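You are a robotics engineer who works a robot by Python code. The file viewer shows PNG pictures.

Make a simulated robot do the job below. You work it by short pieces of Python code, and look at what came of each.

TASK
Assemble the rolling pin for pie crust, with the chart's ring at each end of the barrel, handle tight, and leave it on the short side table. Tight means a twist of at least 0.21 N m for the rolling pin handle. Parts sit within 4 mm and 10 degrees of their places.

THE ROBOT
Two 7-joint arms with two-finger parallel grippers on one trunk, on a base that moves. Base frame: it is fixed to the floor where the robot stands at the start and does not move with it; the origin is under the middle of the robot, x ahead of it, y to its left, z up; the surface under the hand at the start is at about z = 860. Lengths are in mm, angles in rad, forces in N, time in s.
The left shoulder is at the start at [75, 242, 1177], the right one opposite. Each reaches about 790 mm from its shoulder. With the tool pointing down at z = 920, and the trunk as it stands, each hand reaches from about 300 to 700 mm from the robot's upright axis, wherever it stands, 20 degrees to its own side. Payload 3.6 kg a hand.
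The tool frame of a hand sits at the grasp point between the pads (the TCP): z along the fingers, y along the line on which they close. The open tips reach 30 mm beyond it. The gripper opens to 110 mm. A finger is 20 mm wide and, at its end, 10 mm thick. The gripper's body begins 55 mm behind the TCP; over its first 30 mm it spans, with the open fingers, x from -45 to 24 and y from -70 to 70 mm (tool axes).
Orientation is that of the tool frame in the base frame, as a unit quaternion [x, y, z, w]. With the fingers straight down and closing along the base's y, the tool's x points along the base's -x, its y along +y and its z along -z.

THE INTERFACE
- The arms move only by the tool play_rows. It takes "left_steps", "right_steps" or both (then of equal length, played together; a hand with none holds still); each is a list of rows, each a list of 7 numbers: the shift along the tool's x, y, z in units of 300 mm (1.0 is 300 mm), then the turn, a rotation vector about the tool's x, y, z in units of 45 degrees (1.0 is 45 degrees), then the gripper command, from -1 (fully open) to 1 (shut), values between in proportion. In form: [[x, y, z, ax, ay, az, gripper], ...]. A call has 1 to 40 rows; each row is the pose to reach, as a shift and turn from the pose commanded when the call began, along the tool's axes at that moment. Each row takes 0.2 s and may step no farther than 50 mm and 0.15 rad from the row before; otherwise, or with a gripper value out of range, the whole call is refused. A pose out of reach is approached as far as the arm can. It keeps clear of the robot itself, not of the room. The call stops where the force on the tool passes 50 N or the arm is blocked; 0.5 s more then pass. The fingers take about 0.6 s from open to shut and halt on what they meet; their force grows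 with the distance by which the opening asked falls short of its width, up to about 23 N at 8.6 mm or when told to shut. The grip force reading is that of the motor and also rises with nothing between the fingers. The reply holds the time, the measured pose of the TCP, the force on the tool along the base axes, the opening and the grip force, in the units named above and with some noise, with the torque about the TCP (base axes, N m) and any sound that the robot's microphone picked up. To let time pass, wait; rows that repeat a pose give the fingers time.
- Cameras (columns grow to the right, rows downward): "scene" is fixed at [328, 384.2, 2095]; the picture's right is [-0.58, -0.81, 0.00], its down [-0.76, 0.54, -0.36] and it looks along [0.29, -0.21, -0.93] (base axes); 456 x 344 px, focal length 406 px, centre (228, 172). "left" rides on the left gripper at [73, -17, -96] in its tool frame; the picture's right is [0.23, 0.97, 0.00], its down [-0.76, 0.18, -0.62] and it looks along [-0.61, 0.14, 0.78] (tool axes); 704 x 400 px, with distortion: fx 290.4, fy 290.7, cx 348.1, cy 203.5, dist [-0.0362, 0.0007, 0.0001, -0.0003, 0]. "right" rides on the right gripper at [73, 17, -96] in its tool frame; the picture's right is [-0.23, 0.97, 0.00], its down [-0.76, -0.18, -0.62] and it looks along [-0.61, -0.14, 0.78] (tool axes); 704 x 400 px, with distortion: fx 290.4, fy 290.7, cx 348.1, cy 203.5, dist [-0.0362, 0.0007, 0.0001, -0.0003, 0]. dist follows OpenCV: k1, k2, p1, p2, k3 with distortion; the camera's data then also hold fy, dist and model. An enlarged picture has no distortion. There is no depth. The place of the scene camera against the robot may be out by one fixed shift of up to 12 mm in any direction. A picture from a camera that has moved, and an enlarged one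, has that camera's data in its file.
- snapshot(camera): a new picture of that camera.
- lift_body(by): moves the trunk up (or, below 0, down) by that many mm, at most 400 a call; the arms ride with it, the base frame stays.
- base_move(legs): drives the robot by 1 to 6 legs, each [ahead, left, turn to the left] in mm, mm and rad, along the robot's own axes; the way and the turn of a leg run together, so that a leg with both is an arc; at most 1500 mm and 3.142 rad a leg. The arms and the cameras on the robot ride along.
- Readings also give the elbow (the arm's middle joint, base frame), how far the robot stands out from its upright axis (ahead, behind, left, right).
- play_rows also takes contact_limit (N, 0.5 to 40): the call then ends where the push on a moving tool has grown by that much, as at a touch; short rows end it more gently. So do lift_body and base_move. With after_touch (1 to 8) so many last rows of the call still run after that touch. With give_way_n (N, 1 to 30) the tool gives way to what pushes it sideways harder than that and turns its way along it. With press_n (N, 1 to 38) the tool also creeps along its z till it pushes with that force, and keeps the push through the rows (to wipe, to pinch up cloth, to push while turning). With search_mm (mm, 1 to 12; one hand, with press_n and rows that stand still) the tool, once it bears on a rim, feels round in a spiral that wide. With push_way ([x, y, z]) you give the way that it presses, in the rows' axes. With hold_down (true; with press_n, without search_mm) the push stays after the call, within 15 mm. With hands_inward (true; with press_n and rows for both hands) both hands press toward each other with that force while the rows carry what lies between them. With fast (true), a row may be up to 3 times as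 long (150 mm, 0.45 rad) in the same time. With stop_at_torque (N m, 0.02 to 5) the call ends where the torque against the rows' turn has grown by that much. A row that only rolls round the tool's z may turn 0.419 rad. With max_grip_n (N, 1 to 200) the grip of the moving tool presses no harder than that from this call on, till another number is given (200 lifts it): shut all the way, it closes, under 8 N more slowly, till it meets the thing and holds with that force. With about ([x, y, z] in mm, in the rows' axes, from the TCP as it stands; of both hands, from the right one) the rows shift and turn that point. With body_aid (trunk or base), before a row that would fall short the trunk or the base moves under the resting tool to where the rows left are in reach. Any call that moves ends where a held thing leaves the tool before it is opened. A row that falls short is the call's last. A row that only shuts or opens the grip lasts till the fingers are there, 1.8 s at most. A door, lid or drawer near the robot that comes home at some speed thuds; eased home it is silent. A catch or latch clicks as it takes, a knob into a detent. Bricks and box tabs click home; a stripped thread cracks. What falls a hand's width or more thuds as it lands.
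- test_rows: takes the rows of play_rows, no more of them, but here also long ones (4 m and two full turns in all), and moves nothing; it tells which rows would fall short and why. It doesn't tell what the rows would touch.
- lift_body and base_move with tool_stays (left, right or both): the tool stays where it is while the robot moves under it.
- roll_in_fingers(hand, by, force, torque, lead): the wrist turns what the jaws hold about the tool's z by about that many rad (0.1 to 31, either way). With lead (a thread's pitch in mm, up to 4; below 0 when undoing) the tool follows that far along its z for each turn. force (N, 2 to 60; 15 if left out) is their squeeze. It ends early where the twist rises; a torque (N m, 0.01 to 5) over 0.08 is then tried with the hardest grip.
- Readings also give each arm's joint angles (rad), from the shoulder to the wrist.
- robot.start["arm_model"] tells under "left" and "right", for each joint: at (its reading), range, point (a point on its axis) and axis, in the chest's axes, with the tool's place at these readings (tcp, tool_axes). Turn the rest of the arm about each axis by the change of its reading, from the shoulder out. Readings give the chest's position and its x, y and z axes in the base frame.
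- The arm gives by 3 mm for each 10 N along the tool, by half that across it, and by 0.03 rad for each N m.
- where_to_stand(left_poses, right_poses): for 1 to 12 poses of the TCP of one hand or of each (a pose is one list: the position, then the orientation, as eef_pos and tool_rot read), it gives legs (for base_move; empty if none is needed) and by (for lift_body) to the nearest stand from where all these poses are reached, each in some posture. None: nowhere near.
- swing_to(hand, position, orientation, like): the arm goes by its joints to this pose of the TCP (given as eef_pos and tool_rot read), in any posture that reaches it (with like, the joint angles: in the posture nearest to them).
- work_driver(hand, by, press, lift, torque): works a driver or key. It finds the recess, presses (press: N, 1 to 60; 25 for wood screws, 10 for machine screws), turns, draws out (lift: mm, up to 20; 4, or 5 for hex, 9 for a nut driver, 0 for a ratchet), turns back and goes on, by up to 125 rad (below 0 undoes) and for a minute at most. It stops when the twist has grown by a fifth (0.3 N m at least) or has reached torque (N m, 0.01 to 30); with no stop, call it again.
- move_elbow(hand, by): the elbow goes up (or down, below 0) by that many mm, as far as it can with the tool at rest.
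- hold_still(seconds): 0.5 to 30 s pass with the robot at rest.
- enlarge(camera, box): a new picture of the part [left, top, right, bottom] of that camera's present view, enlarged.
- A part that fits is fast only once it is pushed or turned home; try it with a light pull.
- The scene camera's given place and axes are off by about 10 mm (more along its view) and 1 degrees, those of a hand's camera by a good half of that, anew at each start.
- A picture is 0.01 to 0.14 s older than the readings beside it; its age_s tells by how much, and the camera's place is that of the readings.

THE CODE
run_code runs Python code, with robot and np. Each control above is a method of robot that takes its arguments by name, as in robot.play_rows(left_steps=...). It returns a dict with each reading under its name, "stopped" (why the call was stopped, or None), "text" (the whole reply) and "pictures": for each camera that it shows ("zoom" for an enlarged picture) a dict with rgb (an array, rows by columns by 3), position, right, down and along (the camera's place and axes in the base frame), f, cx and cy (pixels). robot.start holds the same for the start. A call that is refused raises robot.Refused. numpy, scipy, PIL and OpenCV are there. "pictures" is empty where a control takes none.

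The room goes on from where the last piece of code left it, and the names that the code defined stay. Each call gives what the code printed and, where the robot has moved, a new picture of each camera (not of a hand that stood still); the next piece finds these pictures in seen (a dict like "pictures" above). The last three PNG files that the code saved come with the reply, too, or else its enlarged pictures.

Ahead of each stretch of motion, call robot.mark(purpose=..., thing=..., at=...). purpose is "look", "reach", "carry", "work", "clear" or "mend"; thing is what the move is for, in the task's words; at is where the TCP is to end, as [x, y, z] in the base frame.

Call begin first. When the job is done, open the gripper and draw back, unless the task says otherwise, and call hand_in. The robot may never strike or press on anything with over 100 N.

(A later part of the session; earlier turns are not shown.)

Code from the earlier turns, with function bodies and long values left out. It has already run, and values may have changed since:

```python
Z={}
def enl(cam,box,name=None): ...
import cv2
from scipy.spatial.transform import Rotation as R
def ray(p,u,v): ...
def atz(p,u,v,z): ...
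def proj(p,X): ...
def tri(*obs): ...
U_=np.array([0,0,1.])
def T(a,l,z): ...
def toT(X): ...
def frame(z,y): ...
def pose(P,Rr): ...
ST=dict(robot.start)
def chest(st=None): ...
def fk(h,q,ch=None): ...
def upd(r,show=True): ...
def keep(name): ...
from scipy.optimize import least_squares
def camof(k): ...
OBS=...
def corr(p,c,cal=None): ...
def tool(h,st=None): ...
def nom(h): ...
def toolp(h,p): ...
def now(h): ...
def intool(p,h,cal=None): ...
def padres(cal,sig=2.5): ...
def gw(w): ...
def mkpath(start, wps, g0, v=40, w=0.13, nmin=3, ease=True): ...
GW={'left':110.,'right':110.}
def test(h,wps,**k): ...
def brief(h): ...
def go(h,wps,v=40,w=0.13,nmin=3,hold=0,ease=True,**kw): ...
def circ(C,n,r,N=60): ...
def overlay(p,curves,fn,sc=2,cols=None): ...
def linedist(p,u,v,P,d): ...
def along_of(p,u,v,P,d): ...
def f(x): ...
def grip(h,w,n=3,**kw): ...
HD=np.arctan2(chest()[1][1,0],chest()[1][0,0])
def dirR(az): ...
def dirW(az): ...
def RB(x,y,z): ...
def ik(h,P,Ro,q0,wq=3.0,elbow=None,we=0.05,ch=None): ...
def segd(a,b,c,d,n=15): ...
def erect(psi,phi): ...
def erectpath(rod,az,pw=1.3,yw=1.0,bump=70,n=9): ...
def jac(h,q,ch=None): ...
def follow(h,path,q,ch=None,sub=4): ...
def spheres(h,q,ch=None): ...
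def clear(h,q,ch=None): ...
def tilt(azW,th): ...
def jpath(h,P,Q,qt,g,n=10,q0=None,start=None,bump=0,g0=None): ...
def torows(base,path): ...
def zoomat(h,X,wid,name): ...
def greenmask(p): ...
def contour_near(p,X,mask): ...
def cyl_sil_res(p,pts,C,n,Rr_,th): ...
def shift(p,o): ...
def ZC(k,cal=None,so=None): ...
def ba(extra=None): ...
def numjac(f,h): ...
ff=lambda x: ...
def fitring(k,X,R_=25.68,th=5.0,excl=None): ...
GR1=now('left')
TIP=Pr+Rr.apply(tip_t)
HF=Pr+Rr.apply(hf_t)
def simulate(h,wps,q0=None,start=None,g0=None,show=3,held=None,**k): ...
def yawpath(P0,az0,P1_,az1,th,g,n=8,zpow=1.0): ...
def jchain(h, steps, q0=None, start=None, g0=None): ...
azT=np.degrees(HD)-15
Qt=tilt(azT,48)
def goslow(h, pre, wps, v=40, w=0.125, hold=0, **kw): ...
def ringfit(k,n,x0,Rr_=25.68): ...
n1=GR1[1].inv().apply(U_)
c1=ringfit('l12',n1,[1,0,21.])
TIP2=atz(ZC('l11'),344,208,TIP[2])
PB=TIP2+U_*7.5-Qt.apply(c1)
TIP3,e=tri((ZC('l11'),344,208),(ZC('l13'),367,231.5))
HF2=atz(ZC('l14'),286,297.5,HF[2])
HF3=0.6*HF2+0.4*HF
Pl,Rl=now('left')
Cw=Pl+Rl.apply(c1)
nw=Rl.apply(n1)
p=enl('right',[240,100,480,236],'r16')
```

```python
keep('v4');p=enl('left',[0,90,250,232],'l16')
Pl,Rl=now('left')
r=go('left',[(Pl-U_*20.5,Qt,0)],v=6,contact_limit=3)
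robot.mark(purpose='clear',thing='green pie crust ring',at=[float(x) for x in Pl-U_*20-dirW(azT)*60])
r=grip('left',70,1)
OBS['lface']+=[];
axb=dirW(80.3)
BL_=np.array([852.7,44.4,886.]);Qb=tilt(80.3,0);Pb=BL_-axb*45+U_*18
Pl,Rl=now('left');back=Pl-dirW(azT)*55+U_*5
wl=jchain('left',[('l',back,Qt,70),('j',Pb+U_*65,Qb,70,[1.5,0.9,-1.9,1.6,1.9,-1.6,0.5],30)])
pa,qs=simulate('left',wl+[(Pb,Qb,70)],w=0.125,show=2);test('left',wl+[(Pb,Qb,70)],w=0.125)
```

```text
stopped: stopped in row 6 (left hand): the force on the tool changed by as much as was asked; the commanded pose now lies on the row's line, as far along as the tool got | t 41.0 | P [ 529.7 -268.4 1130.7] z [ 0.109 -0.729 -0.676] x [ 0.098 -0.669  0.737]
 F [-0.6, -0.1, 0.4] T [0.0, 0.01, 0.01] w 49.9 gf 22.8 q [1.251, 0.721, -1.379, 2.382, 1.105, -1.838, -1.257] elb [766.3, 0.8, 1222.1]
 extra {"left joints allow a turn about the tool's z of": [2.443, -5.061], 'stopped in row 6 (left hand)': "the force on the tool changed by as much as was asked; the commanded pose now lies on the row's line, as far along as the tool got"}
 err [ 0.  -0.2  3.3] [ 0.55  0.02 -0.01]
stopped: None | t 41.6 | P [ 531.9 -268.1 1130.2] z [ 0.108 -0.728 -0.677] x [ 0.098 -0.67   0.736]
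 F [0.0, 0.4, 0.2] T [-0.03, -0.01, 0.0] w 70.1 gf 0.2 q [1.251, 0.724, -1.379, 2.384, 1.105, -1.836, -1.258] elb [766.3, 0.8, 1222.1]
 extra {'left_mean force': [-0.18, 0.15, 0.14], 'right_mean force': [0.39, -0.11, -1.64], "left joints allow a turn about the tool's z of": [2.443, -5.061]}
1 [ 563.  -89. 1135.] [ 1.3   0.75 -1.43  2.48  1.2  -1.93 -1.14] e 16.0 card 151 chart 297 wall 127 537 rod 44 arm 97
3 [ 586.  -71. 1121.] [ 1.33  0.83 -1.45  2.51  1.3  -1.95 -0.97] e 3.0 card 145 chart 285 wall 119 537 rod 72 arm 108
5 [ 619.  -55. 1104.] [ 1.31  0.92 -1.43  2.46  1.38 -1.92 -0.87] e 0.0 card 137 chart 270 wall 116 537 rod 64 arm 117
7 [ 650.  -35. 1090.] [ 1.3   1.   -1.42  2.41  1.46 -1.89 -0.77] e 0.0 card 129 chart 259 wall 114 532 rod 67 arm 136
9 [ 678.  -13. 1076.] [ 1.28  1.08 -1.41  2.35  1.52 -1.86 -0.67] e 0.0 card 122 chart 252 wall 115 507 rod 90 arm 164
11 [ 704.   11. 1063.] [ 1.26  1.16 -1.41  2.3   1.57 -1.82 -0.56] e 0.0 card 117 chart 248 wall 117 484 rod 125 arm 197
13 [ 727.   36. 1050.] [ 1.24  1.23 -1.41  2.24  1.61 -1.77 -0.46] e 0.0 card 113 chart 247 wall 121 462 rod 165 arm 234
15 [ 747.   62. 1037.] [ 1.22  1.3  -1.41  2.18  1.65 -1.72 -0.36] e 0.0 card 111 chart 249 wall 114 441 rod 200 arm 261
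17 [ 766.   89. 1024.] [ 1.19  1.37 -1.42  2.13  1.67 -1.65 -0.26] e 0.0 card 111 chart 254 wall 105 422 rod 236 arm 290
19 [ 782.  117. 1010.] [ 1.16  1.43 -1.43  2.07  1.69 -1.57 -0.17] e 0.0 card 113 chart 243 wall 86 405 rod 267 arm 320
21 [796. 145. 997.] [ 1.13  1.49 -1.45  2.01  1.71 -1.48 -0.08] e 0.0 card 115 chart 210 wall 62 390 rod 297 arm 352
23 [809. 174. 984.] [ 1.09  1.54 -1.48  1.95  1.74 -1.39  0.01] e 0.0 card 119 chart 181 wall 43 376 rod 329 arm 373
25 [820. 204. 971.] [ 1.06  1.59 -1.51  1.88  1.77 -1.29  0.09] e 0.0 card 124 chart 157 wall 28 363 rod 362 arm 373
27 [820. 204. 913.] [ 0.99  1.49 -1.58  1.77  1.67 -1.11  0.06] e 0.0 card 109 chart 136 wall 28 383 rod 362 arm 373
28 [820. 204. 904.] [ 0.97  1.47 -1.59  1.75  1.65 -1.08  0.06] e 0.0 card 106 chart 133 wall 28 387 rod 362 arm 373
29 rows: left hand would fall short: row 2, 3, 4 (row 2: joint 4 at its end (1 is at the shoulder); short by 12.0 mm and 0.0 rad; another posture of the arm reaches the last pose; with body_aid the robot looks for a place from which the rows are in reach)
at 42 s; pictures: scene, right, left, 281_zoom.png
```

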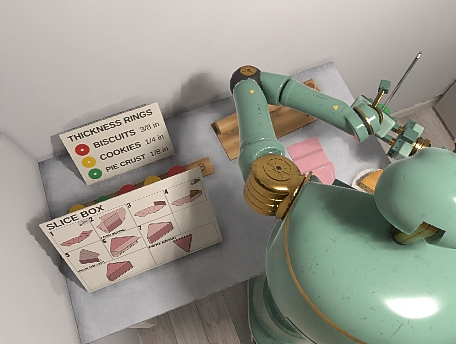

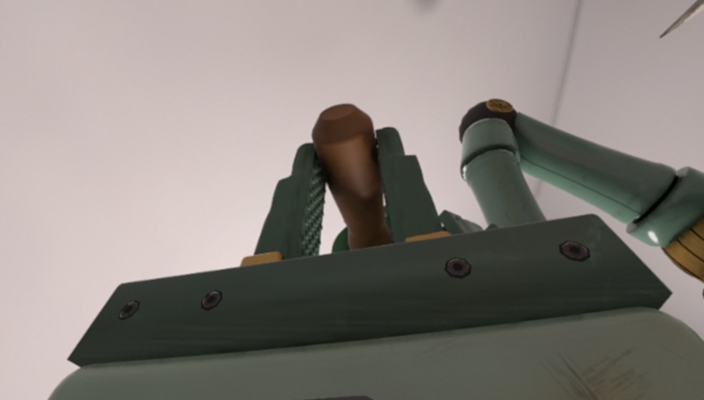

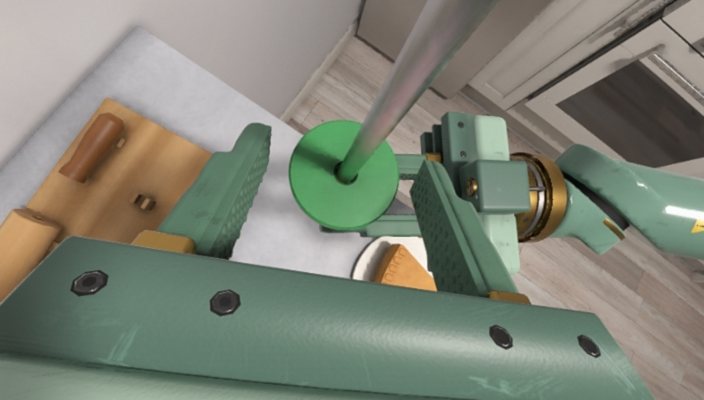

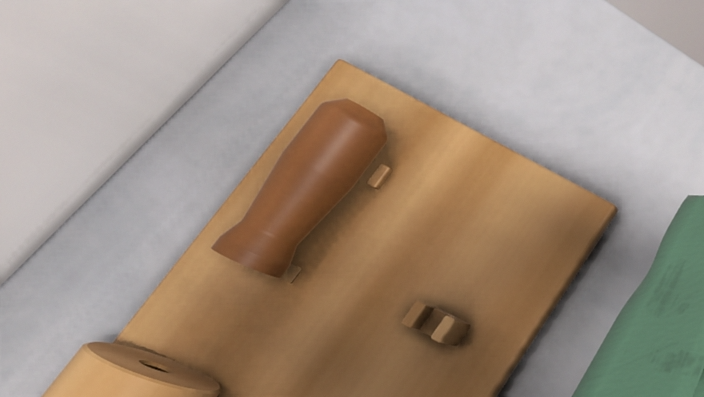

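```python
_sp=spheres
def spheres(h,q,ch=None,w=None):
    S=_sp(h,q,ch);P,Ro,_,_=fk(h,q,ch);w=GW[h] if w is None else w
    if w==0: w=ST[h+'_gripper_width']
    for s in(-1,1):
        for z in(22,0,-25): S.append((P+Ro@[0,s*(w/2+6),z],12,'finger'))
    return S
OBS['trayNR']+=[('l16',617,205)];OBS['trayFR']+=[('l16',339,58)];OBS['lchock']+=[('l16',379,177)]
OBS['bholeR']=[('l16',153,366)]
del OBS['bholeR']
PT=ba(padres)
BR_=atz(ZC('l16'),153,366,887);print('barrel right end',BR_,np.linalg.norm(BR_-PT['bholeL']))
Cg=Pl+Rl.apply([0,0,21])
def around(az,back,up,th=48):
    Q=tilt(np.degrees(HD)+az,th);return Cg-dirR(az)*back+U_*up-Q.apply([0,0,21]),Q
wl=jchain('left',[('l',*around(0,25,10),72),('l',*around(20,68,20,46),72),('j',Pb+U_*65,Qb,70,[1.3,1.2,-1.9,1.8,1.9,-1.3,0.2],30)])
pa,qs=simulate('left',wl+[(Pb,Qb,70)],w=0.125,show=2);test('left',wl+[(Pb,Qb,70)],w=0.125)
```

```text
left [0.749 0.171 7.567] [ 0.078  0.053 -0.128] +- [0.221 0.254 0.261] [0.068 0.063 0.079]
right [-0.551  4.323  1.272] [-0.223  0.155 -0.42 ] +- [0.288 0.26  0.309] [0.075 0.085 0.074]
scene [ 4.019 -9.818 -0.615] [-0.097 -0.028  0.696] +- [6.96  6.142 3.379] [0.265 0.289 0.135]
{0: array([-3.161, -1.636,  0.01 ]), 1: array([-1.674, -1.718,  0.009])} [0.685 1.378 0.003 0.492 1.353 0.002] cost 33.39463708575816
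trayNL [743.9  71.8 862.9] [0.5 0.5 1.2] [1.5, 0.5, 1.2, 3.6, 0.4]
trayNR [ 679.4 -322.   864.2] [0.6 0.8 1.7] [1.3, 1.2, 0.6, 0.4, 1.9, 1.4]
trayFR [ 826.4 -345.9  866.6] [1.4 1.1 2.2] [0.3, 0.4, 1.3, 2.0, 2.2]
trayFL [893.9  47.2 860.8] [1.2 1.2 2. ] [0.6, 1.1, 2.3]
tip [ 719.3 -293.3  881.4] [1.  1.1 2. ] [0.7, 1.2, 0.0, 1.3]
thr [ 721.4 -280.4  881.6] [1.  1.1 2.2] [1.2, 1.5, 0.6, 0.6]
hface [763.5 -31.8 881.7] [0.9 0.7 2. ] [1.2, 2.3, 1.8]
peg1 [778.7 163.3 883.5] [0.8 0.5 1.1] [0.6, 0.9, 2.7, 1.4, 0.7]
peg4 [836.2 403.3 884.7] [0.9 0.9 1.5] [0.3, 2.0, 1.3, 0.7]
peg3 [815.8 321.6 886.9] [1.4 1.7 2.2] [0.7, 1.5, 0.3]
peg5 [855.3 483.7 883.5] [1.1 1.3 2. ] [0.9, 0.9]
rackFR [800.  122.3 861.1] [0.4 0.3 1.1] [1.2, 0.5, 1.7, 1.1, 0.4, 0.8]
rackNR [741.6 136.9 861.8] [0.3 0.3 1. ] [0.5, 0.2, 0.8, 1.4, 0.2]
gdot [954.4 454.2 888.9] [1.4 1.4 1.8] [0.8, 1.8, 0.7, 1.5, 2.7]
cardTR [ 691.9  209.9 1122.2] [1.6 1.6 1.5] [0.3, 1.7]
chock [756.8  24.7 869.6] [0.5 0.5 1.1] [1.1, 2.0, 0.5, 1.4, 1.0]
bholeL [852.5  43.8 885.5] [0.9 0.9 1.9] [2.1, 0.8, 1.0]
ring1 [779.1 163.9 882.8] [0.3 0.3 1. ] [0.8, 2.2, 1.1, 2.2, 1.3]
lface [ 809.4 -239.4  879.2] [1.1 0.7 2.3] [1.1, 0.9, 0.9, 1.1]
lchock [ 782.4 -296.4  871.9] [0.9 0.6 1.8] [0.3, 0.4, 0.3, 1.4, 0.4]
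barrel right end [ 819.556 -187.294  887.   ] 233.43564942733968
1 [ 572. -121. 1136.] [ 1.27  0.65 -1.4   2.41  1.22 -2.12 -0.95] e 0.0 card 158 chart 312 wall 138 537 rod 28 arm 36
3 [ 544. -108. 1145.] [ 1.45  0.45 -1.56  2.41  1.72 -2.62 -0.19] e 0.0 card 194 chart 387 wall 159 537 rod 45 arm 38
5 [ 517. -100. 1150.] [ 1.76  0.24 -1.77  2.32  2.07 -2.58  0.29] e 0.0 card 219 chart 475 wall 197 537 rod 63 arm 42
7 [ 557.  -86. 1137.] [ 1.71  0.39 -1.73  2.28  2.09 -2.52  0.29] e 0.0 card 213 chart 443 wall 167 537 rod 21 arm 49
9 [ 591.  -68. 1122.] [ 1.66  0.52 -1.69  2.24  2.11 -2.45  0.3 ] e 0.0 card 202 chart 404 wall 145 537 rod 22 arm 41
11 [ 622.  -46. 1106.] [ 1.6   0.66 -1.65  2.2   2.11 -2.37  0.3 ] e 0.0 card 188 chart 363 wall 128 537 rod 22 arm 63
13 [ 651.  -22. 1088.] [ 1.53  0.8  -1.61  2.16  2.1  -2.29  0.3 ] e 0.0 card 170 chart 323 wall 117 537 rod 37 arm 99
15 [ 680.    5. 1068.] [ 1.45  0.94 -1.56  2.12  2.06 -2.18  0.29] e 0.0 card 149 chart 287 wall 111 537 rod 75 arm 117
17 [ 710.   37. 1046.] [ 1.36  1.08 -1.51  2.08  2.   -2.04  0.26] e 0.0 card 130 chart 261 wall 113 510 rod 133 arm 149
19 [ 740.   73. 1023.] [ 1.27  1.23 -1.48  2.03  1.93 -1.86  0.22] e 0.0 card 115 chart 249 wall 118 464 rod 200 arm 194
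21 [ 771.  117. 1000.] [ 1.19  1.37 -1.47  1.98  1.86 -1.65  0.18] e 0.0 card 110 chart 251 wall 78 420 rod 261 arm 251
23 [804. 174. 980.] [ 1.11  1.52 -1.5   1.92  1.8  -1.41  0.12] e 0.0 card 118 chart 188 wall 43 380 rod 329 arm 314
25 [820. 204. 937.] [ 1.04  1.54 -1.57  1.82  1.71 -1.18  0.08] e 0.0 card 116 chart 144 wall 28 374 rod 363 arm 346
27 [820. 204. 904.] [ 0.99  1.47 -1.61  1.75  1.65 -1.08  0.06] e 0.0 card 106 chart 133 wall 28 387 rod 362 arm 347
28 rows: every row is in reach
at 42 s; pictures: scene
```

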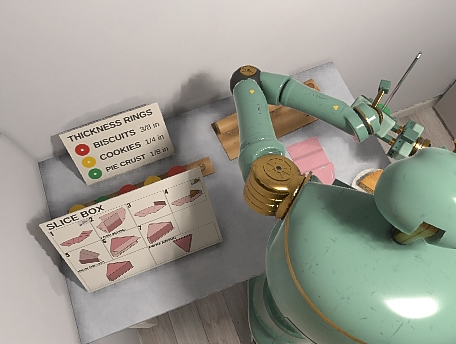

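```python
Pl,Rl=now('left');Cg=Pl+Rl.apply([0,0,21])
axb=PT['bholeL']-BR_;axb[2]=0;axb/=np.linalg.norm(axb);azb=np.degrees(np.arctan2(axb[1],axb[0]));print(azb)
azb=81.2;axb=dirW(azb);BL_=PT['bholeL'].copy();Qb=tilt(azb,0);Pb=BL_-axb*45+U_*18
wl=jchain('left',[('l',*around(-8,32,8,43),72),('l',*around(5,75,10,34),72),('l',RB(355,175,1110),tilt(np.degrees(HD)+30,24),72),('j',Pb+U_*65,Qb,70,[1.3,1.2,-1.9,1.8,1.9,-1.3,0.2],20)])
pa,qs=simulate('left',wl+[(Pb,Qb,70)],w=0.125,show=1);test('left',wl+[(Pb,Qb,70)],w=0.125)
```

```text
81.88067328455166
0 [ 576. -122. 1134.] [ 1.27  0.72 -1.38  2.41  1.18 -1.92 -1.17] e 0.0 card 151 chart 298 wall 131 537 rod 27 arm 36
1 [ 564. -105. 1139.] [ 1.33  0.67 -1.4   2.45  1.38 -2.13 -0.93] e 0.0 card 162 chart 317 wall 133 537 rod 38 arm 44
2 [ 545.  -93. 1142.] [ 1.43  0.58 -1.46  2.45  1.62 -2.3  -0.62] e 0.0 card 181 chart 353 wall 140 537 rod 49 arm 48
3 [ 530.  -84. 1143.] [ 1.54  0.51 -1.53  2.44  1.82 -2.35 -0.37] e 0.0 card 197 chart 390 wall 148 537 rod 56 arm 48
4 [ 531.  -72. 1141.] [ 1.6   0.5  -1.57  2.43  1.91 -2.34 -0.24] e 0.0 card 201 chart 400 wall 148 537 rod 63 arm 52
5 [ 548.  -56. 1132.] [ 1.6   0.56 -1.59  2.44  1.94 -2.32 -0.18] e 0.0 card 197 chart 386 wall 139 537 rod 61 arm 59
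6 [ 569.  -41. 1120.] [ 1.58  0.65 -1.6   2.44  1.95 -2.3  -0.16] e 0.0 card 187 chart 362 wall 129 537 rod 59 arm 49
7 [ 588.  -29. 1110.] [ 1.56  0.72 -1.6   2.42  1.96 -2.27 -0.14] e 0.0 card 179 chart 343 wall 122 537 rod 64 arm 50
8 [ 601.  -21. 1103.] [ 1.54  0.77 -1.6   2.39  1.97 -2.24 -0.12] e 0.0 card 174 chart 330 wall 118 537 rod 58 arm 56
9 [ 614.  -14. 1097.] [ 1.53  0.82 -1.59  2.36  1.98 -2.21 -0.09] e 0.0 card 168 chart 319 wall 115 537 rod 58 arm 66
10 [ 626.   -7. 1090.] [ 1.51  0.87 -1.58  2.33  1.98 -2.17 -0.07] e 0.0 card 161 chart 307 wall 113 537 rod 64 arm 79
11 [ 639.    2. 1083.] [ 1.49  0.92 -1.57  2.3   1.99 -2.13 -0.05] e 0.0 card 154 chart 296 wall 111 537 rod 76 arm 95
12 [ 651.   11. 1076.] [ 1.47  0.97 -1.56  2.27  1.99 -2.09 -0.03] e 0.0 card 148 chart 286 wall 110 537 rod 84 arm 110
13 [ 664.   21. 1069.] [ 1.45  1.02 -1.56  2.25  1.98 -2.05 -0.01] e 0.0 card 142 chart 277 wall 111 532 rod 98 arm 122
14 [ 677.   31. 1061.] [ 1.42  1.07 -1.55  2.22  1.97 -2.01  0.01] e 0.0 card 136 chart 269 wall 111 515 rod 115 arm 138
15 [ 690.   42. 1053.] [ 1.4   1.13 -1.54  2.19  1.96 -1.96  0.03] e 0.0 card 130 chart 262 wall 113 498 rod 135 arm 152
16 [ 704.   54. 1045.] [ 1.37  1.18 -1.54  2.16  1.94 -1.9   0.04] e 0.0 card 124 chart 257 wall 116 481 rod 158 arm 165
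17 [ 718.   67. 1036.] [ 1.34  1.23 -1.53  2.13  1.92 -1.84  0.05] e 0.0 card 120 chart 255 wall 119 465 rod 182 arm 181
18 [ 732.   82. 1027.] [ 1.32  1.28 -1.53  2.1   1.9  -1.78  0.06] e 0.0 card 117 chart 254 wall 124 449 rod 208 arm 199
19 [ 746.   97. 1017.] [ 1.29  1.33 -1.53  2.06  1.88 -1.71  0.07] e 0.0 card 115 chart 255 wall 109 433 rod 234 arm 219
20 [ 760.  114. 1007.] [ 1.26  1.38 -1.54  2.03  1.86 -1.63  0.08] e 0.0 card 114 chart 256 wall 91 418 rod 257 arm 242
21 [775. 133. 998.] [ 1.23  1.43 -1.55  1.99  1.84 -1.55  0.09] e 0.0 card 114 chart 232 wall 74 404 rod 280 arm 267
22 [789. 153. 988.] [ 1.2   1.48 -1.56  1.96  1.81 -1.47  0.1 ] e 0.0 card 116 chart 209 wall 58 391 rod 305 arm 294
23 [805. 177. 979.] [ 1.18  1.54 -1.57  1.92  1.79 -1.38  0.1 ] e 0.0 card 119 chart 183 wall 42 377 rod 333 arm 318
24 [820. 203. 971.] [ 1.16  1.59 -1.6   1.88  1.78 -1.29  0.1 ] e 0.0 card 123 chart 159 wall 28 364 rod 362 arm 343
25 [821. 204. 937.] [ 1.11  1.53 -1.64  1.82  1.71 -1.18  0.09] e 0.0 card 116 chart 145 wall 28 375 rod 362 arm 345
26 [821. 204. 913.] [ 1.07  1.49 -1.67  1.76  1.67 -1.1   0.08] e 0.0 card 110 chart 137 wall 28 385 rod 362 arm 348
27 [821. 204. 904.] [ 1.06  1.47 -1.68  1.74  1.66 -1.07  0.07] e 0.0 card 107 chart 133 wall 28 389 rod 362 arm 347
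28 rows: every row is in reach
at 42 s; pictures: scene
```

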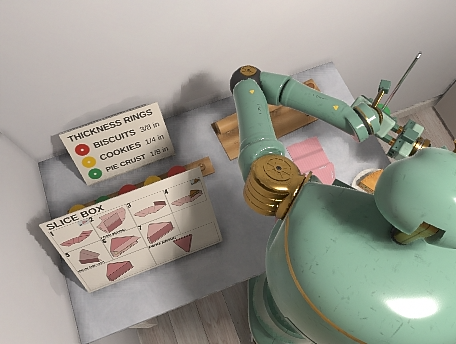

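```python
robot.mark(purpose='reach',thing='rolling pin barrel',at=[float(x) for x in Pb])
r=go('left',wl,w=0.125)
p=zoomat('left',BL_-axb*40,400,'l17');p=ZC('l17')
cs=[circ(BL_-axb*s,axb,r_) for s,r_ in((0,5.7),(2,22.5),(45,22.5),(120,22.5),(170,22.5))]
overlay(p,cs,'o.png')
```

```text
stopped: None | t 47.3 | P [841.3  -0.1 966.3] z [-0.001 -0.008 -1.   ] x [ 0.153  0.988 -0.008]
 F [0.0, 0.1, 0.1] T [-0.03, -0.01, 0.02] w 70.1 gf 0.1 q [1.112, 1.592, -1.571, 1.89, 1.756, -1.26, 0.127] elb [795.5, 251.6, 1296.2]
 extra {"left joints allow a turn about the tool's z of": [3.142, -2.793]}
 err [-4.3  0.6 -2.2] [-0.48  0.06  0.03]
at 47 s; pictures: scene, left, o.png
```

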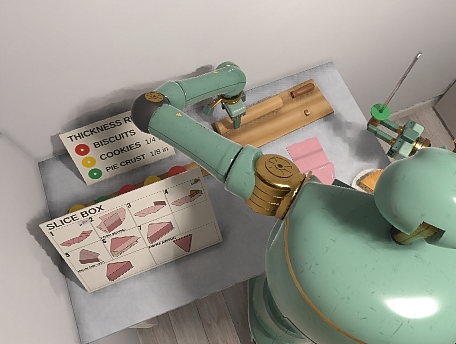

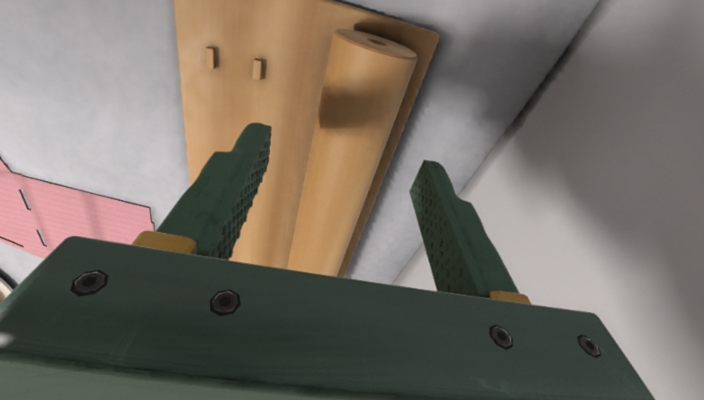

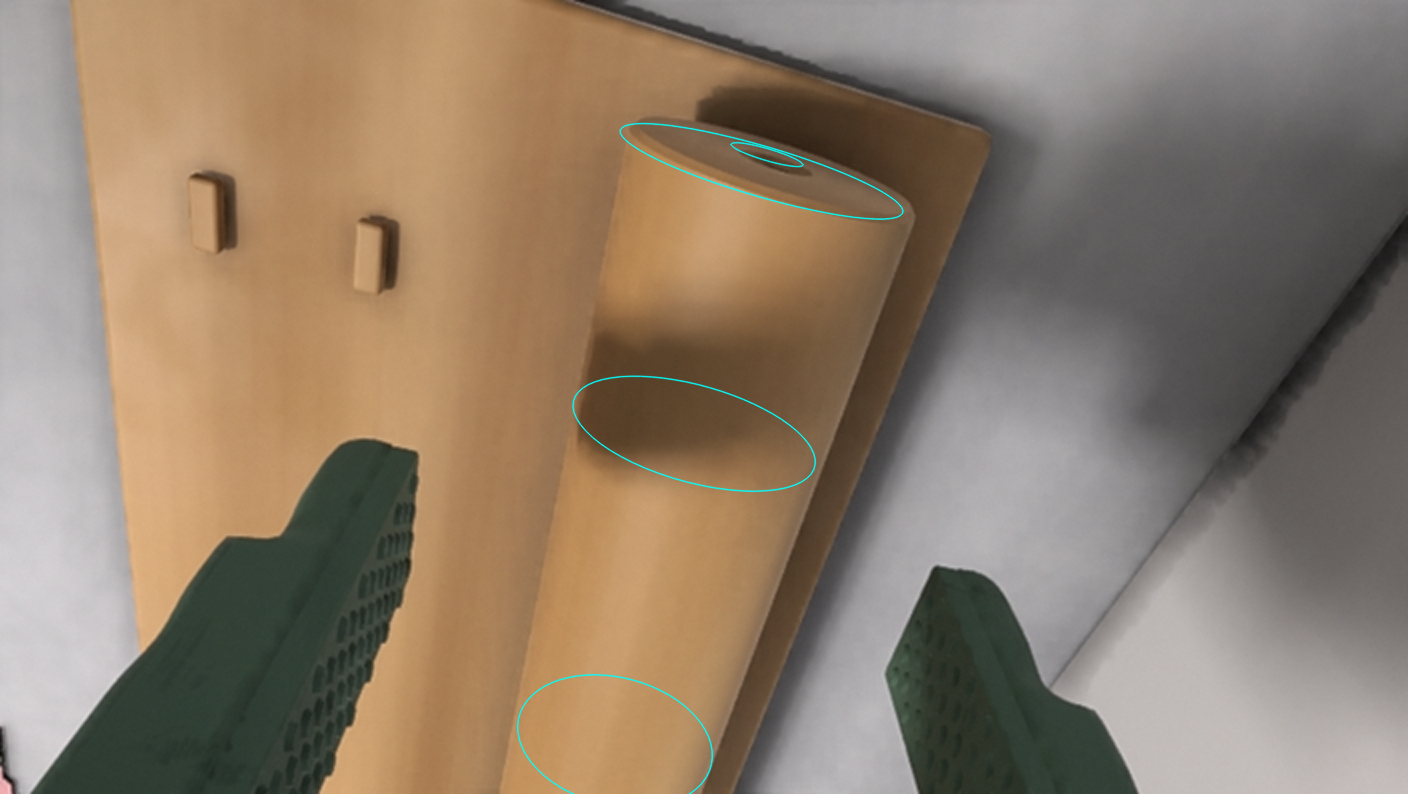

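```python
CMD={};CN={}
def resetcmd(h): CMD[h]=now(h);CN[h]=1
resetcmd('left');resetcmd('right')
def play(h,pa,base=None,**kw):
    b=base or CMD[h];r=None
    nch=int(np.ceil(len(pa)/40));m=int(np.ceil(len(pa)/nch))
    for i in range(0,len(pa),m):
        ch=pa[i:i+m];rows=torows(b,ch);r=upd(robot.play_rows(**{h+'_steps':rows},**kw),False);GW[h]=ch[-1][2]
        if r['stopped']: resetcmd(h);break
        c=CMD[h];CMD[h]=(c[0]+c[1].apply(np.array(rows[-1][:3])*300),c[1]*R.from_rotvec(np.array(rows[-1][3:6])*np.pi/4))
        b=(ch[-1][0],ch[-1][1])
    P,Ro=now(h)
    if not r['stopped']:
        if any(k in kw for k in('press_n','give_way_n')) or np.linalg.norm(P-CMD[h][0])>8: resetcmd(h)
        else:
            CN[h]=min(CN[h]+1,4);k=1/CN[h];c=CMD[h];CMD[h]=(c[0]+(P-c[0])*k,R.from_rotvec((Ro*c[1].inv()).as_rotvec()*k)*c[1])
    brief(h);print(' err',(P-pa[-1][0]).round(1),np.degrees((Ro*pa[-1][1].inv()).as_rotvec()).round(2));return r
def go(h,wps,v=40,w=0.125,nmin=3,hold=0,ease=True,pre=None,meas=False,**kw):
    b=now(h) if meas else CMD[h]
    pa=(list(pre)+mkpath(pre[-1][:2],wps,pre[-1][2],v,w,nmin,ease)) if pre else mkpath(b,wps,GW[h],v,w,nmin,ease)
    return play(h,pa+[pa[-1]]*hold,base=b,**kw)
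E=[(310,90),(275,270),(251,395),(452,120),(410,237),(352,395)]
p=ZC('l17');ayb=np.cross(-U_,axb)
def f(x):
    P=BL_+ayb*x[0]+U_*x[1];d=axb+ayb*x[2];d/=np.linalg.norm(d)
    return [abs(linedist(p,u,v,P,d))-22.5 for u,v in E]
s=least_squares(f,[0,0,0]);print(s.x,s.fun)
axb=axb+ayb*s.x[2];axb/=np.linalg.norm(axb);azb=np.degrees(np.arctan2(axb[1],axb[0]))
BL_=atz(p,386,80.5,BL_[2]+s.x[1]);print(BL_,azb)
Qb=tilt(azb,0);Pb=BL_-axb*45+U_*17
r=go('left',[(Pb+U_*35,Qb,70),(Pb,Qb,66)],v=22)
r=grip('left',0,2)
GB=now('left');p=enl('left',[200,0,560,205],'l18')
robot.mark(purpose='carry',thing='rolling pin barrel',at=[float(x) for x in HF+U_*52])
r=go('left',[(CMD['left'][0]+U_*30,CMD['left'][1],0)],v=12,hold=2)
p=enl('left',[200,0,560,205],'l19')
```

```text
[1.336 2.67  0.014] [-0.171  0.041  0.127 -0.224  0.079  0.142]
[853.225  43.341 888.201] 80.39530171351176
stopped: None | t 48.8 | P [847.2  -0.9 905. ] z [ 0.002 -0.002 -1.   ] x [ 0.162  0.987 -0.001]
 F [-0.6, -0.2, -0.7] T [0.03, -0.01, -0.01] w 66.8 gf 0.1 q [1.014, 1.475, -1.625, 1.744, 1.658, -1.086, 0.061] elb [799.8, 222.2, 1274.5]
 extra {"left joints allow a turn about the tool's z of": [2.967, -2.793]}
 err [ 1.4  0.1 -0.2] [-0.1  -0.09  0.26]
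stopped: None | t 49.6 | P [846.7  -0.6 904.6] z [ 0.001 -0.001 -1.   ] x [ 0.164  0.987 -0.001]
 F [-0.6, -0.2, 0.4] T [0.01, -0.02, 0.04] w 44.7 gf 22.7 q [1.014, 1.475, -1.625, 1.744, 1.658, -1.086, 0.061] elb [802.7, 222.9, 1272.5]
 extra {'left_mean force': [-0.13, 0.15, -0.14], 'right_mean force': [-0.17, 0.04, -1.74], "left joints allow a turn about the tool's z of": [2.967, -2.793]}
stopped: None | t 51.0 | P [845.6  -1.4 936.2] z [ 0.002  0.005 -1.   ] x [0.163 0.987 0.006]
 F [-0.6, -0.4, -2.5] T [0.19, -0.05, 0.02] w 44.5 gf 22.6 q [1.051, 1.531, -1.581, 1.815, 1.707, -1.189, 0.094] elb [800.0, 240.1, 1286.0]
 extra {'left_mean force': [0.01, 0.26, -2.12], 'right_mean force': [0.07, 0.34, -1.39], "left joints allow a turn about the tool's z of": [2.967, -2.793]}
 err [-0.8 -0.5  1.1] [ 0.36 -0.06  0.11]
at 51 s; pictures: scene, right, left, 321_zoom.png, 325_zoom.png
```

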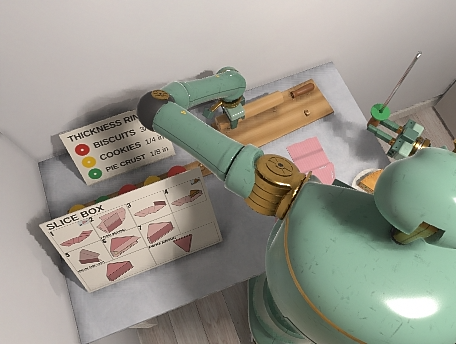

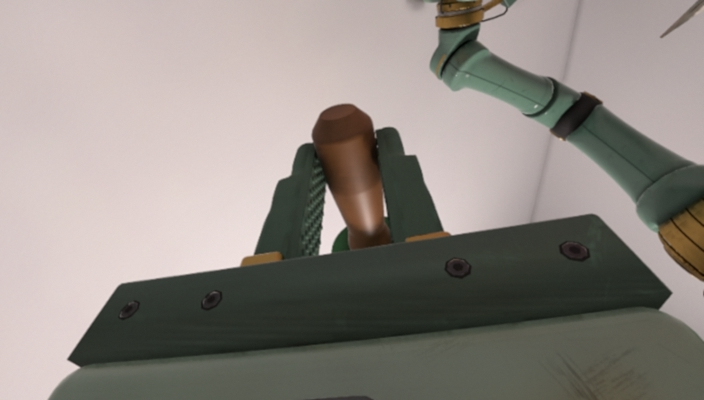

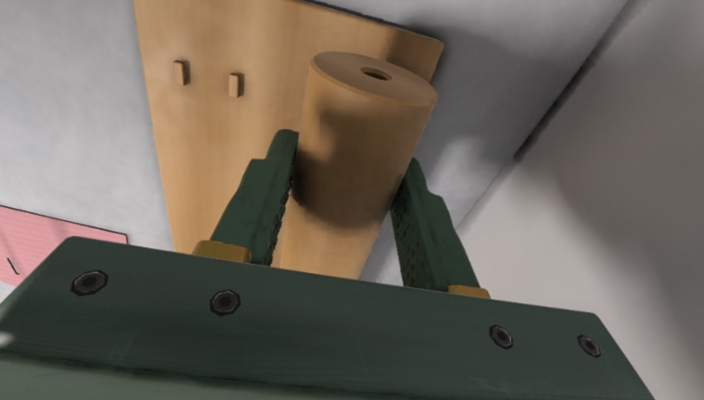

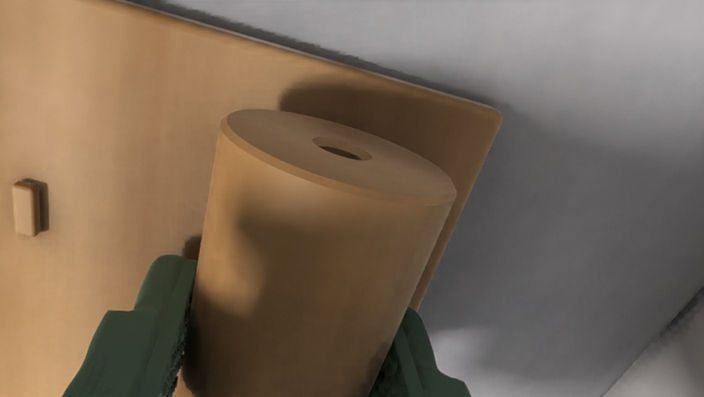

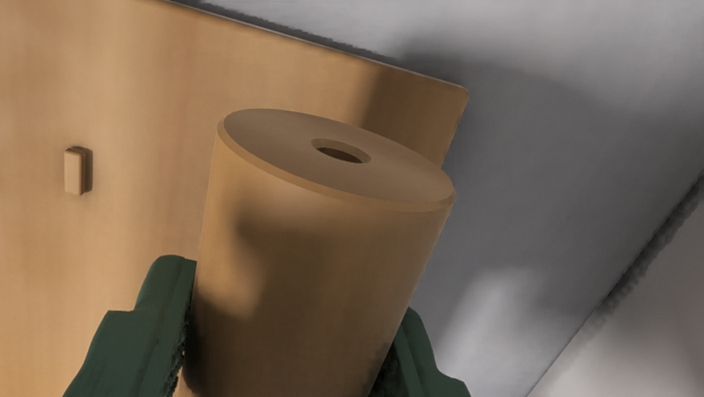

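```python
def barrelfit(k,hole,edges,face,x0=(44,0,17,0,0),Rb=22.5,rf=21.0,h='left'):
    p=intool(Z[k],h)
    def f(x):
        C=x[:3];d=np.array([1,x[3],x[4]]);d/=np.linalg.norm(d)
        r=list((proj(p,C)-hole)*0.2)+[abs(linedist(p,u,v,C,d))-Rb for u,v in edges]
        cc=np.array([proj(p,X) for X in circ(C,d,x[5],720)])
        r+=[0.2*np.min(np.linalg.norm(cc-[u,v],axis=1)) for u,v in face]+[(x[5]-rf)*0.1]
        return np.array(r)
    s=least_squares(f,np.r_[x0,rf].astype(float),jac=numjac(f,np.array([.02,.02,.02,.0005,.0005,.02])));print(k,s.x,np.abs(s.fun).max());return s.x
barrelfit('l18',(342,148.5),[(217,150),(200,250),(448,215),(412,298)],[(225,119),(262,109),(340,124),(420,158),(454,191),(410,197),(330,179),(260,150)])
barrelfit('l19',(340.5,151),[(213,150),(198,250),(448,218),(411,299)],[(222,122),(262,108),(340,123),(420,159),(453,192),(410,203),(330,186),(260,157)])
TIP=TIP3.copy()
Pl,Rl=CMD['left'];W0=Pl-Rl.apply([0,0,190]);az0=azb-180-np.degrees(HD)
def bpath(azr,off,pw=1.0):
    Qe=erect(azr,90);Pe=TIP+off-Qe.apply([45,0,16]);W1=Pe-Qe.apply([0,0,190]);w=[]
    for t in np.linspace(0,1,9)[1:]:
        Q=erect(az0+(azr-az0)*t,90*(1-(1-t)**pw));W=W0+(W1-W0)*t;W[2]=W0[2]+(W1[2]-W0[2])*(1-(1-t)**1.2);w.append((W+Q.apply([0,0,190]),Q,0))
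    return w,Qe
for azr in(-70,-85,-100):
    wl,Qe=bpath(azr,U_*15-dirR(azr)*45)
    Pi=TIP+U_*10-Qe.apply([45,0,16]);full=wl+[(Pi,Qe,0),(Pi-U_*265,Qe,0)]
    pa,qs=simulate('left',full,w=0.1,v=30,show=3,held=[[45,0,16],[-195,0,25]]);test('left',full,w=0.1,v=30)
```

```text
l18 [44.42   1.022 16.149  0.019  0.009 21.832] 0.22133291267111432
l19 [44.416  0.567 14.481  0.02  -0.017 21.703] 0.30519925586595753
2 [810. 156. 978.] [ 1.11  1.57 -1.52  1.92  1.75 -1.13  0.02] e 0.0 card 121 chart 180 wall 38 369 rod 331 arm 310 [810. 197. 955.] [811. -41. 987.]
5 [ 789.   96. 1041.] [ 1.19  1.59 -1.44  2.02  1.86 -1.06 -0.06] e 0.0 card 126 chart 232 wall 57 365 rod 284 arm 267 [ 792.  131. 1008.] [ 773.  -93. 1092.]
8 [ 763.   43. 1107.] [ 1.27  1.57 -1.37  2.09  1.99 -1.01 -0.13] e 0.0 card 128 chart 282 wall 76 369 rod 224 arm 210 [ 768.   71. 1068.] [ 733. -129. 1197.]
11 [ 732.   -2. 1176.] [ 1.35  1.53 -1.29  2.13  2.13 -0.95 -0.19] e 0.0 card 129 chart 288 wall 91 381 rod 168 arm 185 [ 737.   16. 1133.] [ 694. -149. 1301.]
14 [ 699.  -40. 1249.] [ 1.42  1.46 -1.2   2.14  2.27 -0.87 -0.24] e 0.0 card 131 chart 283 wall 107 399 rod 117 arm 203 [ 702.  -31. 1203.] [ 658. -155. 1403.]
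17 [ 665.  -69. 1326.] [ 1.47  1.37 -1.12  2.13  2.4  -0.78 -0.3 ] e 0.0 card 135 chart 281 wall 123 426 rod 73 arm 257 [ 664.  -69. 1278.] [ 629. -147. 1502.]
20 [ 633.  -87. 1406.] [ 1.52  1.25 -1.02  2.09  2.52 -0.69 -0.35] e 0.0 card 141 chart 284 wall 118 458 rod 51 arm 306 [ 627.  -97. 1359.] [ 610. -127. 1597.]
23 [ 592. -133. 1426.] [ 1.57  1.07 -1.09  2.07  2.37 -0.5  -0.31] e 0.0 card 155 chart 298 wall 109 514 rod 47 arm 282 [ 584. -146. 1381.] [ 579. -154. 1621.]
26 [ 592. -133. 1337.] [ 1.26  1.11 -1.03  2.15  2.38 -0.4  -0.6 ] e 0.0 card 124 chart 255 wall 114 498 rod 17 arm 202 [ 584. -146. 1292.] [ 579. -154. 1532.]
29 [ 592. -133. 1248.] [ 0.9   1.06 -0.9   2.13  2.45 -0.4  -0.93] e 0.0 card 85 chart 217 wall 129 488 rod 17 arm 130 [ 584. -146. 1203.] [ 579. -154. 1443.]
32 [ 592. -133. 1171.] [ 0.62  0.97 -0.79  2.04  2.51 -0.47 -1.19] e 0.0 card 45 chart 198 wall 154 483 rod 16 arm 86 [ 584. -146. 1126.] [ 579. -154. 1366.]
33 [ 592. -133. 1164.] [ 0.6   0.96 -0.79  2.03  2.51 -0.48 -1.21] e 0.0 card 42 chart 198 wall 156 482 rod 16 arm 81 [ 584. -146. 1119.] [ 579. -154. 1359.]
34 rows: every row is in reach
2 [815. 153. 977.] [ 1.11  1.55 -1.52  1.89  1.77 -1.14 -0.01] e 0.0 card 119 chart 179 wall 33 373 rod 332 arm 311 [816. 195. 954.] [811. -44. 984.]
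5 [ 798.   89. 1037.] [ 1.19  1.54 -1.44  1.96  1.91 -1.1  -0.14] e 0.0 card 123 chart 230 wall 47 376 rod 285 arm 269 [ 803.  125. 1006.] [ 771.  -99. 1087.]
8 [ 773.   33. 1102.] [ 1.27  1.51 -1.36  1.99  2.08 -1.08 -0.26] e 0.0 card 124 chart 275 wall 57 386 rod 225 arm 212 [ 781.   60. 1064.] [ 727. -137. 1190.]
11 [ 743.  -15. 1171.] [ 1.34  1.45 -1.27  2.    2.28 -1.06 -0.36] e 0.0 card 125 chart 276 wall 66 403 rod 168 arm 183 [ 750.    3. 1128.] [ 685. -157. 1294.]
14 [ 709.  -53. 1244.] [ 1.4   1.36 -1.19  1.97  2.48 -1.05 -0.45] e 0.0 card 129 chart 273 wall 76 428 rod 117 arm 199 [ 714.  -44. 1198.] [ 649. -162. 1396.]
17 [ 674.  -82. 1321.] [ 1.44  1.25 -1.09  1.92  2.68 -1.03 -0.52] e 0.0 card 136 chart 275 wall 88 461 rod 73 arm 254 [ 674.  -82. 1274.] [ 622. -154. 1497.]
20 [ 644.  -99. 1403.] [ 1.45  1.11 -0.95  1.84  2.86 -1.04 -0.55] e 0.0 card 144 chart 282 wall 99 502 rod 51 arm 307 [ 636. -106. 1357.] [ 611. -133. 1594.]
23 [ 595. -135. 1428.] [ 1.4   0.92 -0.87  1.85  2.75 -0.92 -0.52] e 0.0 card 152 chart 293 wall 110 537 rod 49 arm 286 [ 584. -146. 1383.] [ 577. -152. 1623.]
26 [ 595. -135. 1339.] [ 1.14  0.95 -0.84  1.92  2.74 -0.87 -0.74] e 0.0 card 121 chart 251 wall 118 536 rod 17 arm 205 [ 584. -146. 1294.] [ 577. -152. 1534.]
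29 [ 595. -135. 1249.] [ 0.9   0.94 -0.82  1.91  2.75 -0.87 -0.98] e 0.0 card 89 chart 222 wall 132 522 rod 16 arm 133 [ 584. -146. 1204.] [ 577. -152. 1444.]
32 [ 595. -135. 1171.] [ 0.73  0.88 -0.81  1.82  2.76 -0.93 -1.17] e 0.0 card 65 chart 210 wall 141 517 rod 16 arm 91 [ 584. -146. 1126.] [ 577. -152. 1366.]
33 [ 595. -135. 1164.] [ 0.72  0.88 -0.81  1.81  2.76 -0.93 -1.18] e 0.0 card 63 chart 209 wall 140 516 rod 16 arm 86 [ 584. -146. 1119.] [ 577. -152. 1359.]
34 rows: every row is in reach
2 [818. 151. 974.] [ 1.11  1.53 -1.52  1.86  1.78 -1.16 -0.03] e 0.0 card 118 chart 178 wall 29 378 rod 332 arm 312 [820. 193. 951.] [811. -45. 978.]
5 [ 805.   85. 1030.] [ 1.19  1.5  -1.44  1.9   1.93 -1.14 -0.19] e 0.0 card 119 chart 229 wall 39 386 rod 288 arm 273 [812. 121. 999.] [ 769. -103. 1074.]
8 [ 783.   26. 1090.] [ 1.27  1.44 -1.36  1.91  2.12 -1.15 -0.33] e 0.0 card 120 chart 268 wall 43 403 rod 228 arm 214 [ 792.   54. 1053.] [ 724. -143. 1172.]
11 [ 753.  -25. 1156.] [ 1.33  1.36 -1.27  1.88  2.34 -1.18 -0.45] e 0.0 card 123 chart 266 wall 48 427 rod 171 arm 179 [ 763.   -6. 1114.] [ 679. -165. 1272.]
14 [ 719.  -65. 1227.] [ 1.39  1.26 -1.19  1.82  2.57 -1.23 -0.54] e 0.0 card 130 chart 267 wall 54 458 rod 120 arm 187 [ 727.  -55. 1181.] [ 641. -171. 1372.]
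17 [ 685.  -94. 1302.] [ 1.44  1.13 -1.1   1.74  2.81 -1.29 -0.6 ] e 0.0 card 140 chart 276 wall 61 497 rod 77 arm 236 [ 686.  -92. 1254.] [ 614. -163. 1472.]
20 [ 654. -112. 1382.] [ 1.25  0.85 -0.63  1.61  2.86 -1.53 -0.37] e 0.0 card 143 chart 280 wall 69 537 rod 47 arm 299 [ 647. -116. 1335.] [ 607. -144. 1570.]
23 [ 618. -128. 1433.] [ 1.22  0.57 -0.39  1.56  2.81 -1.62 -0.2 ] e 0.0 card 164 chart 322 wall 92 537 rod 55 arm 302 [ 604. -135. 1388.] [ 596. -139. 1628.]
26 [ 598. -139. 1365.] [ 1.03  0.54 -0.38  1.67  2.72 -1.56 -0.3 ] e 0.0 card 143 chart 298 wall 112 537 rod 17 arm 231 [ 584. -146. 1320.] [ 576. -150. 1560.]
29 [ 598. -139. 1277.] [ 0.82  0.53 -0.36  1.68  2.69 -1.6  -0.46] e 0.0 card 115 chart 272 wall 111 537 rod 16 arm 157 [ 584. -146. 1232.] [ 576. -150. 1472.]
32 [ 598. -139. 1189.] [ 0.65  0.5  -0.36  1.61  2.67 -1.67 -0.64] e 0.0 card 97 chart 258 wall 110 537 rod 16 arm 102 [ 584. -146. 1144.] [ 576. -150. 1384.]
34 [ 598. -139. 1164.] [ 0.62  0.49 -0.36  1.57  2.67 -1.7  -0.69] e 0.0 card 95 chart 257 wall 110 537 rod 16 arm 87 [ 584. -146. 1119.] [ 576. -150. 1359.]
35 rows: every row is in reach
at 51 s; pictures: scene
```

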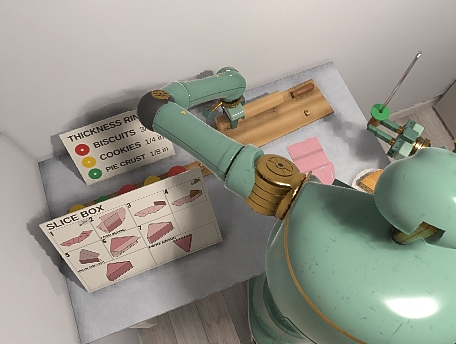

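```python
azr=-87
wl,Qe=bpath(azr,U_*22-dirR(azr)*55)
Qe=Qe*R.from_rotvec([0,-0.02,0])
print(Qe.apply([1,0,-0.02]))
hb=np.array([44.4,0.5,14.5])
wl=wl+[(TIP+U_*22-dirR(azr)*22-Qe.apply(hb),Qe,0),(TIP+U_*9-Qe.apply(hb),Qe,0)]
test('left',wl,w=0.1,v=30)
r=go('left',wl,w=0.1,v=30,hold=1)
p=enl('left',[200,0,560,205],'l20')
p=enl('left',[318,20,436,87],'l21')
p=zoomat('scene',TIP-U_*50,76,'s11')
print(proj(ZC('l21'),TIP),now('right')[0])
```

```text
[-0. -0. -1.]
26 rows: every row is in reach
stopped: None | t 56.6 | P [ 544.9 -275.1 1426.8] z [-0.893 -0.449  0.021] x [-0.019 -0.009 -1.   ]
 F [-0.2, -0.7, -2.3] T [0.06, -0.1, -0.02] w 44.2 gf 22.0 q [1.196, 0.75, -0.545, 1.829, 2.567, -1.115, -0.297] elb [776.7, 17.5, 1231.9]
 extra {"left joints allow a turn about the tool's z of": [3.84, -3.491]}
 err [ 0.5  0.6 -0.6] [-0.01  0.06  0.24]
[389.925 165.96 ] [ 511.03  -292.689 1049.78 ]
at 57 s; pictures: scene, right, left, 342_zoom.png, 343_zoom.png, 345_zoom.png
```

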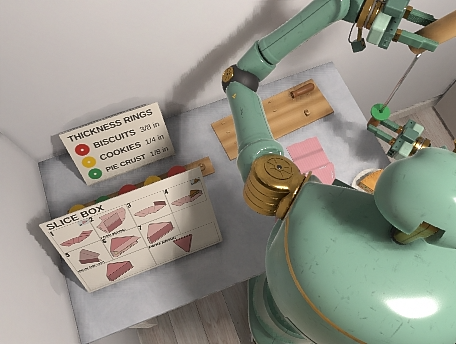

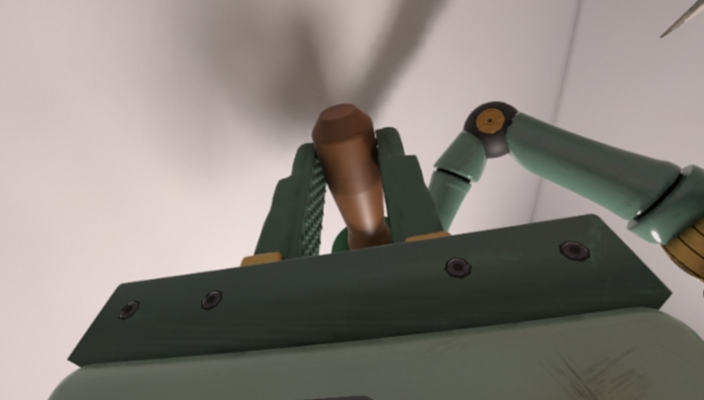

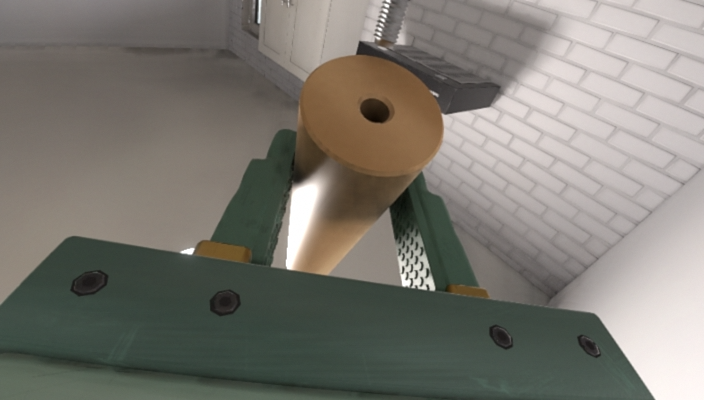

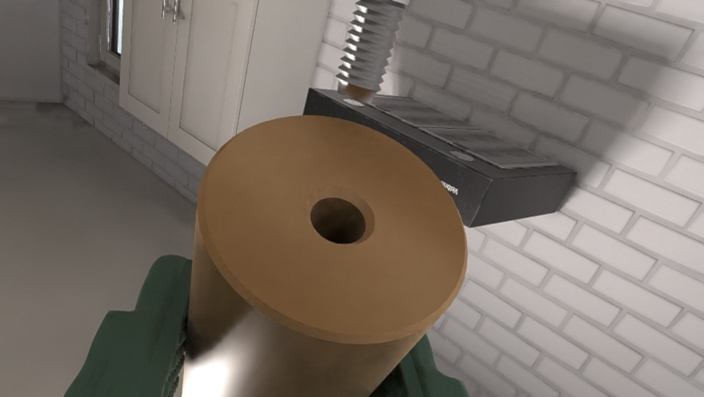

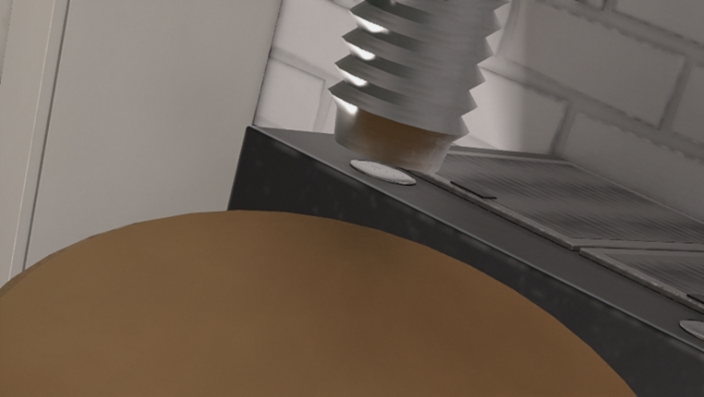

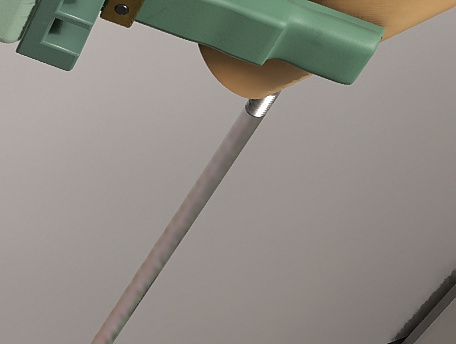

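```python
p=enl('left',[250,40,500,182],'l22')
p=enl('left',[200,100,520,282],'l23')
x=barrelfit('l20',(340,214),[(195,235),(191,290),(424,335),(385,381)],[(203,200),(230,141),(300,116),(380,135),(440,180),(465,250),(440,308),(370,333),(290,316),(225,262)],x0=(39,0,-3,0.02,-0.5),rf=21.7)
print(np.degrees(np.arctan(x[4])))
def showbarrel(k,x,fn):
    p=intool(Z[k],'left');C=x[:3];d=np.array([1,x[3],x[4]]);d/=np.linalg.norm(d)
    overlay(p,[circ(C,d,5.9),circ(C,d,x[5])]+[circ(C-d*s,d,22.5) for s in(1.2,45,120,234)],fn)
showbarrel('l23',x,'o.png')
```

```text
l20 [39.628  0.426 -4.851  0.001 -0.502 21.643] 0.22202979960980676
-26.643366834169043
at 57 s; pictures: o.png
```

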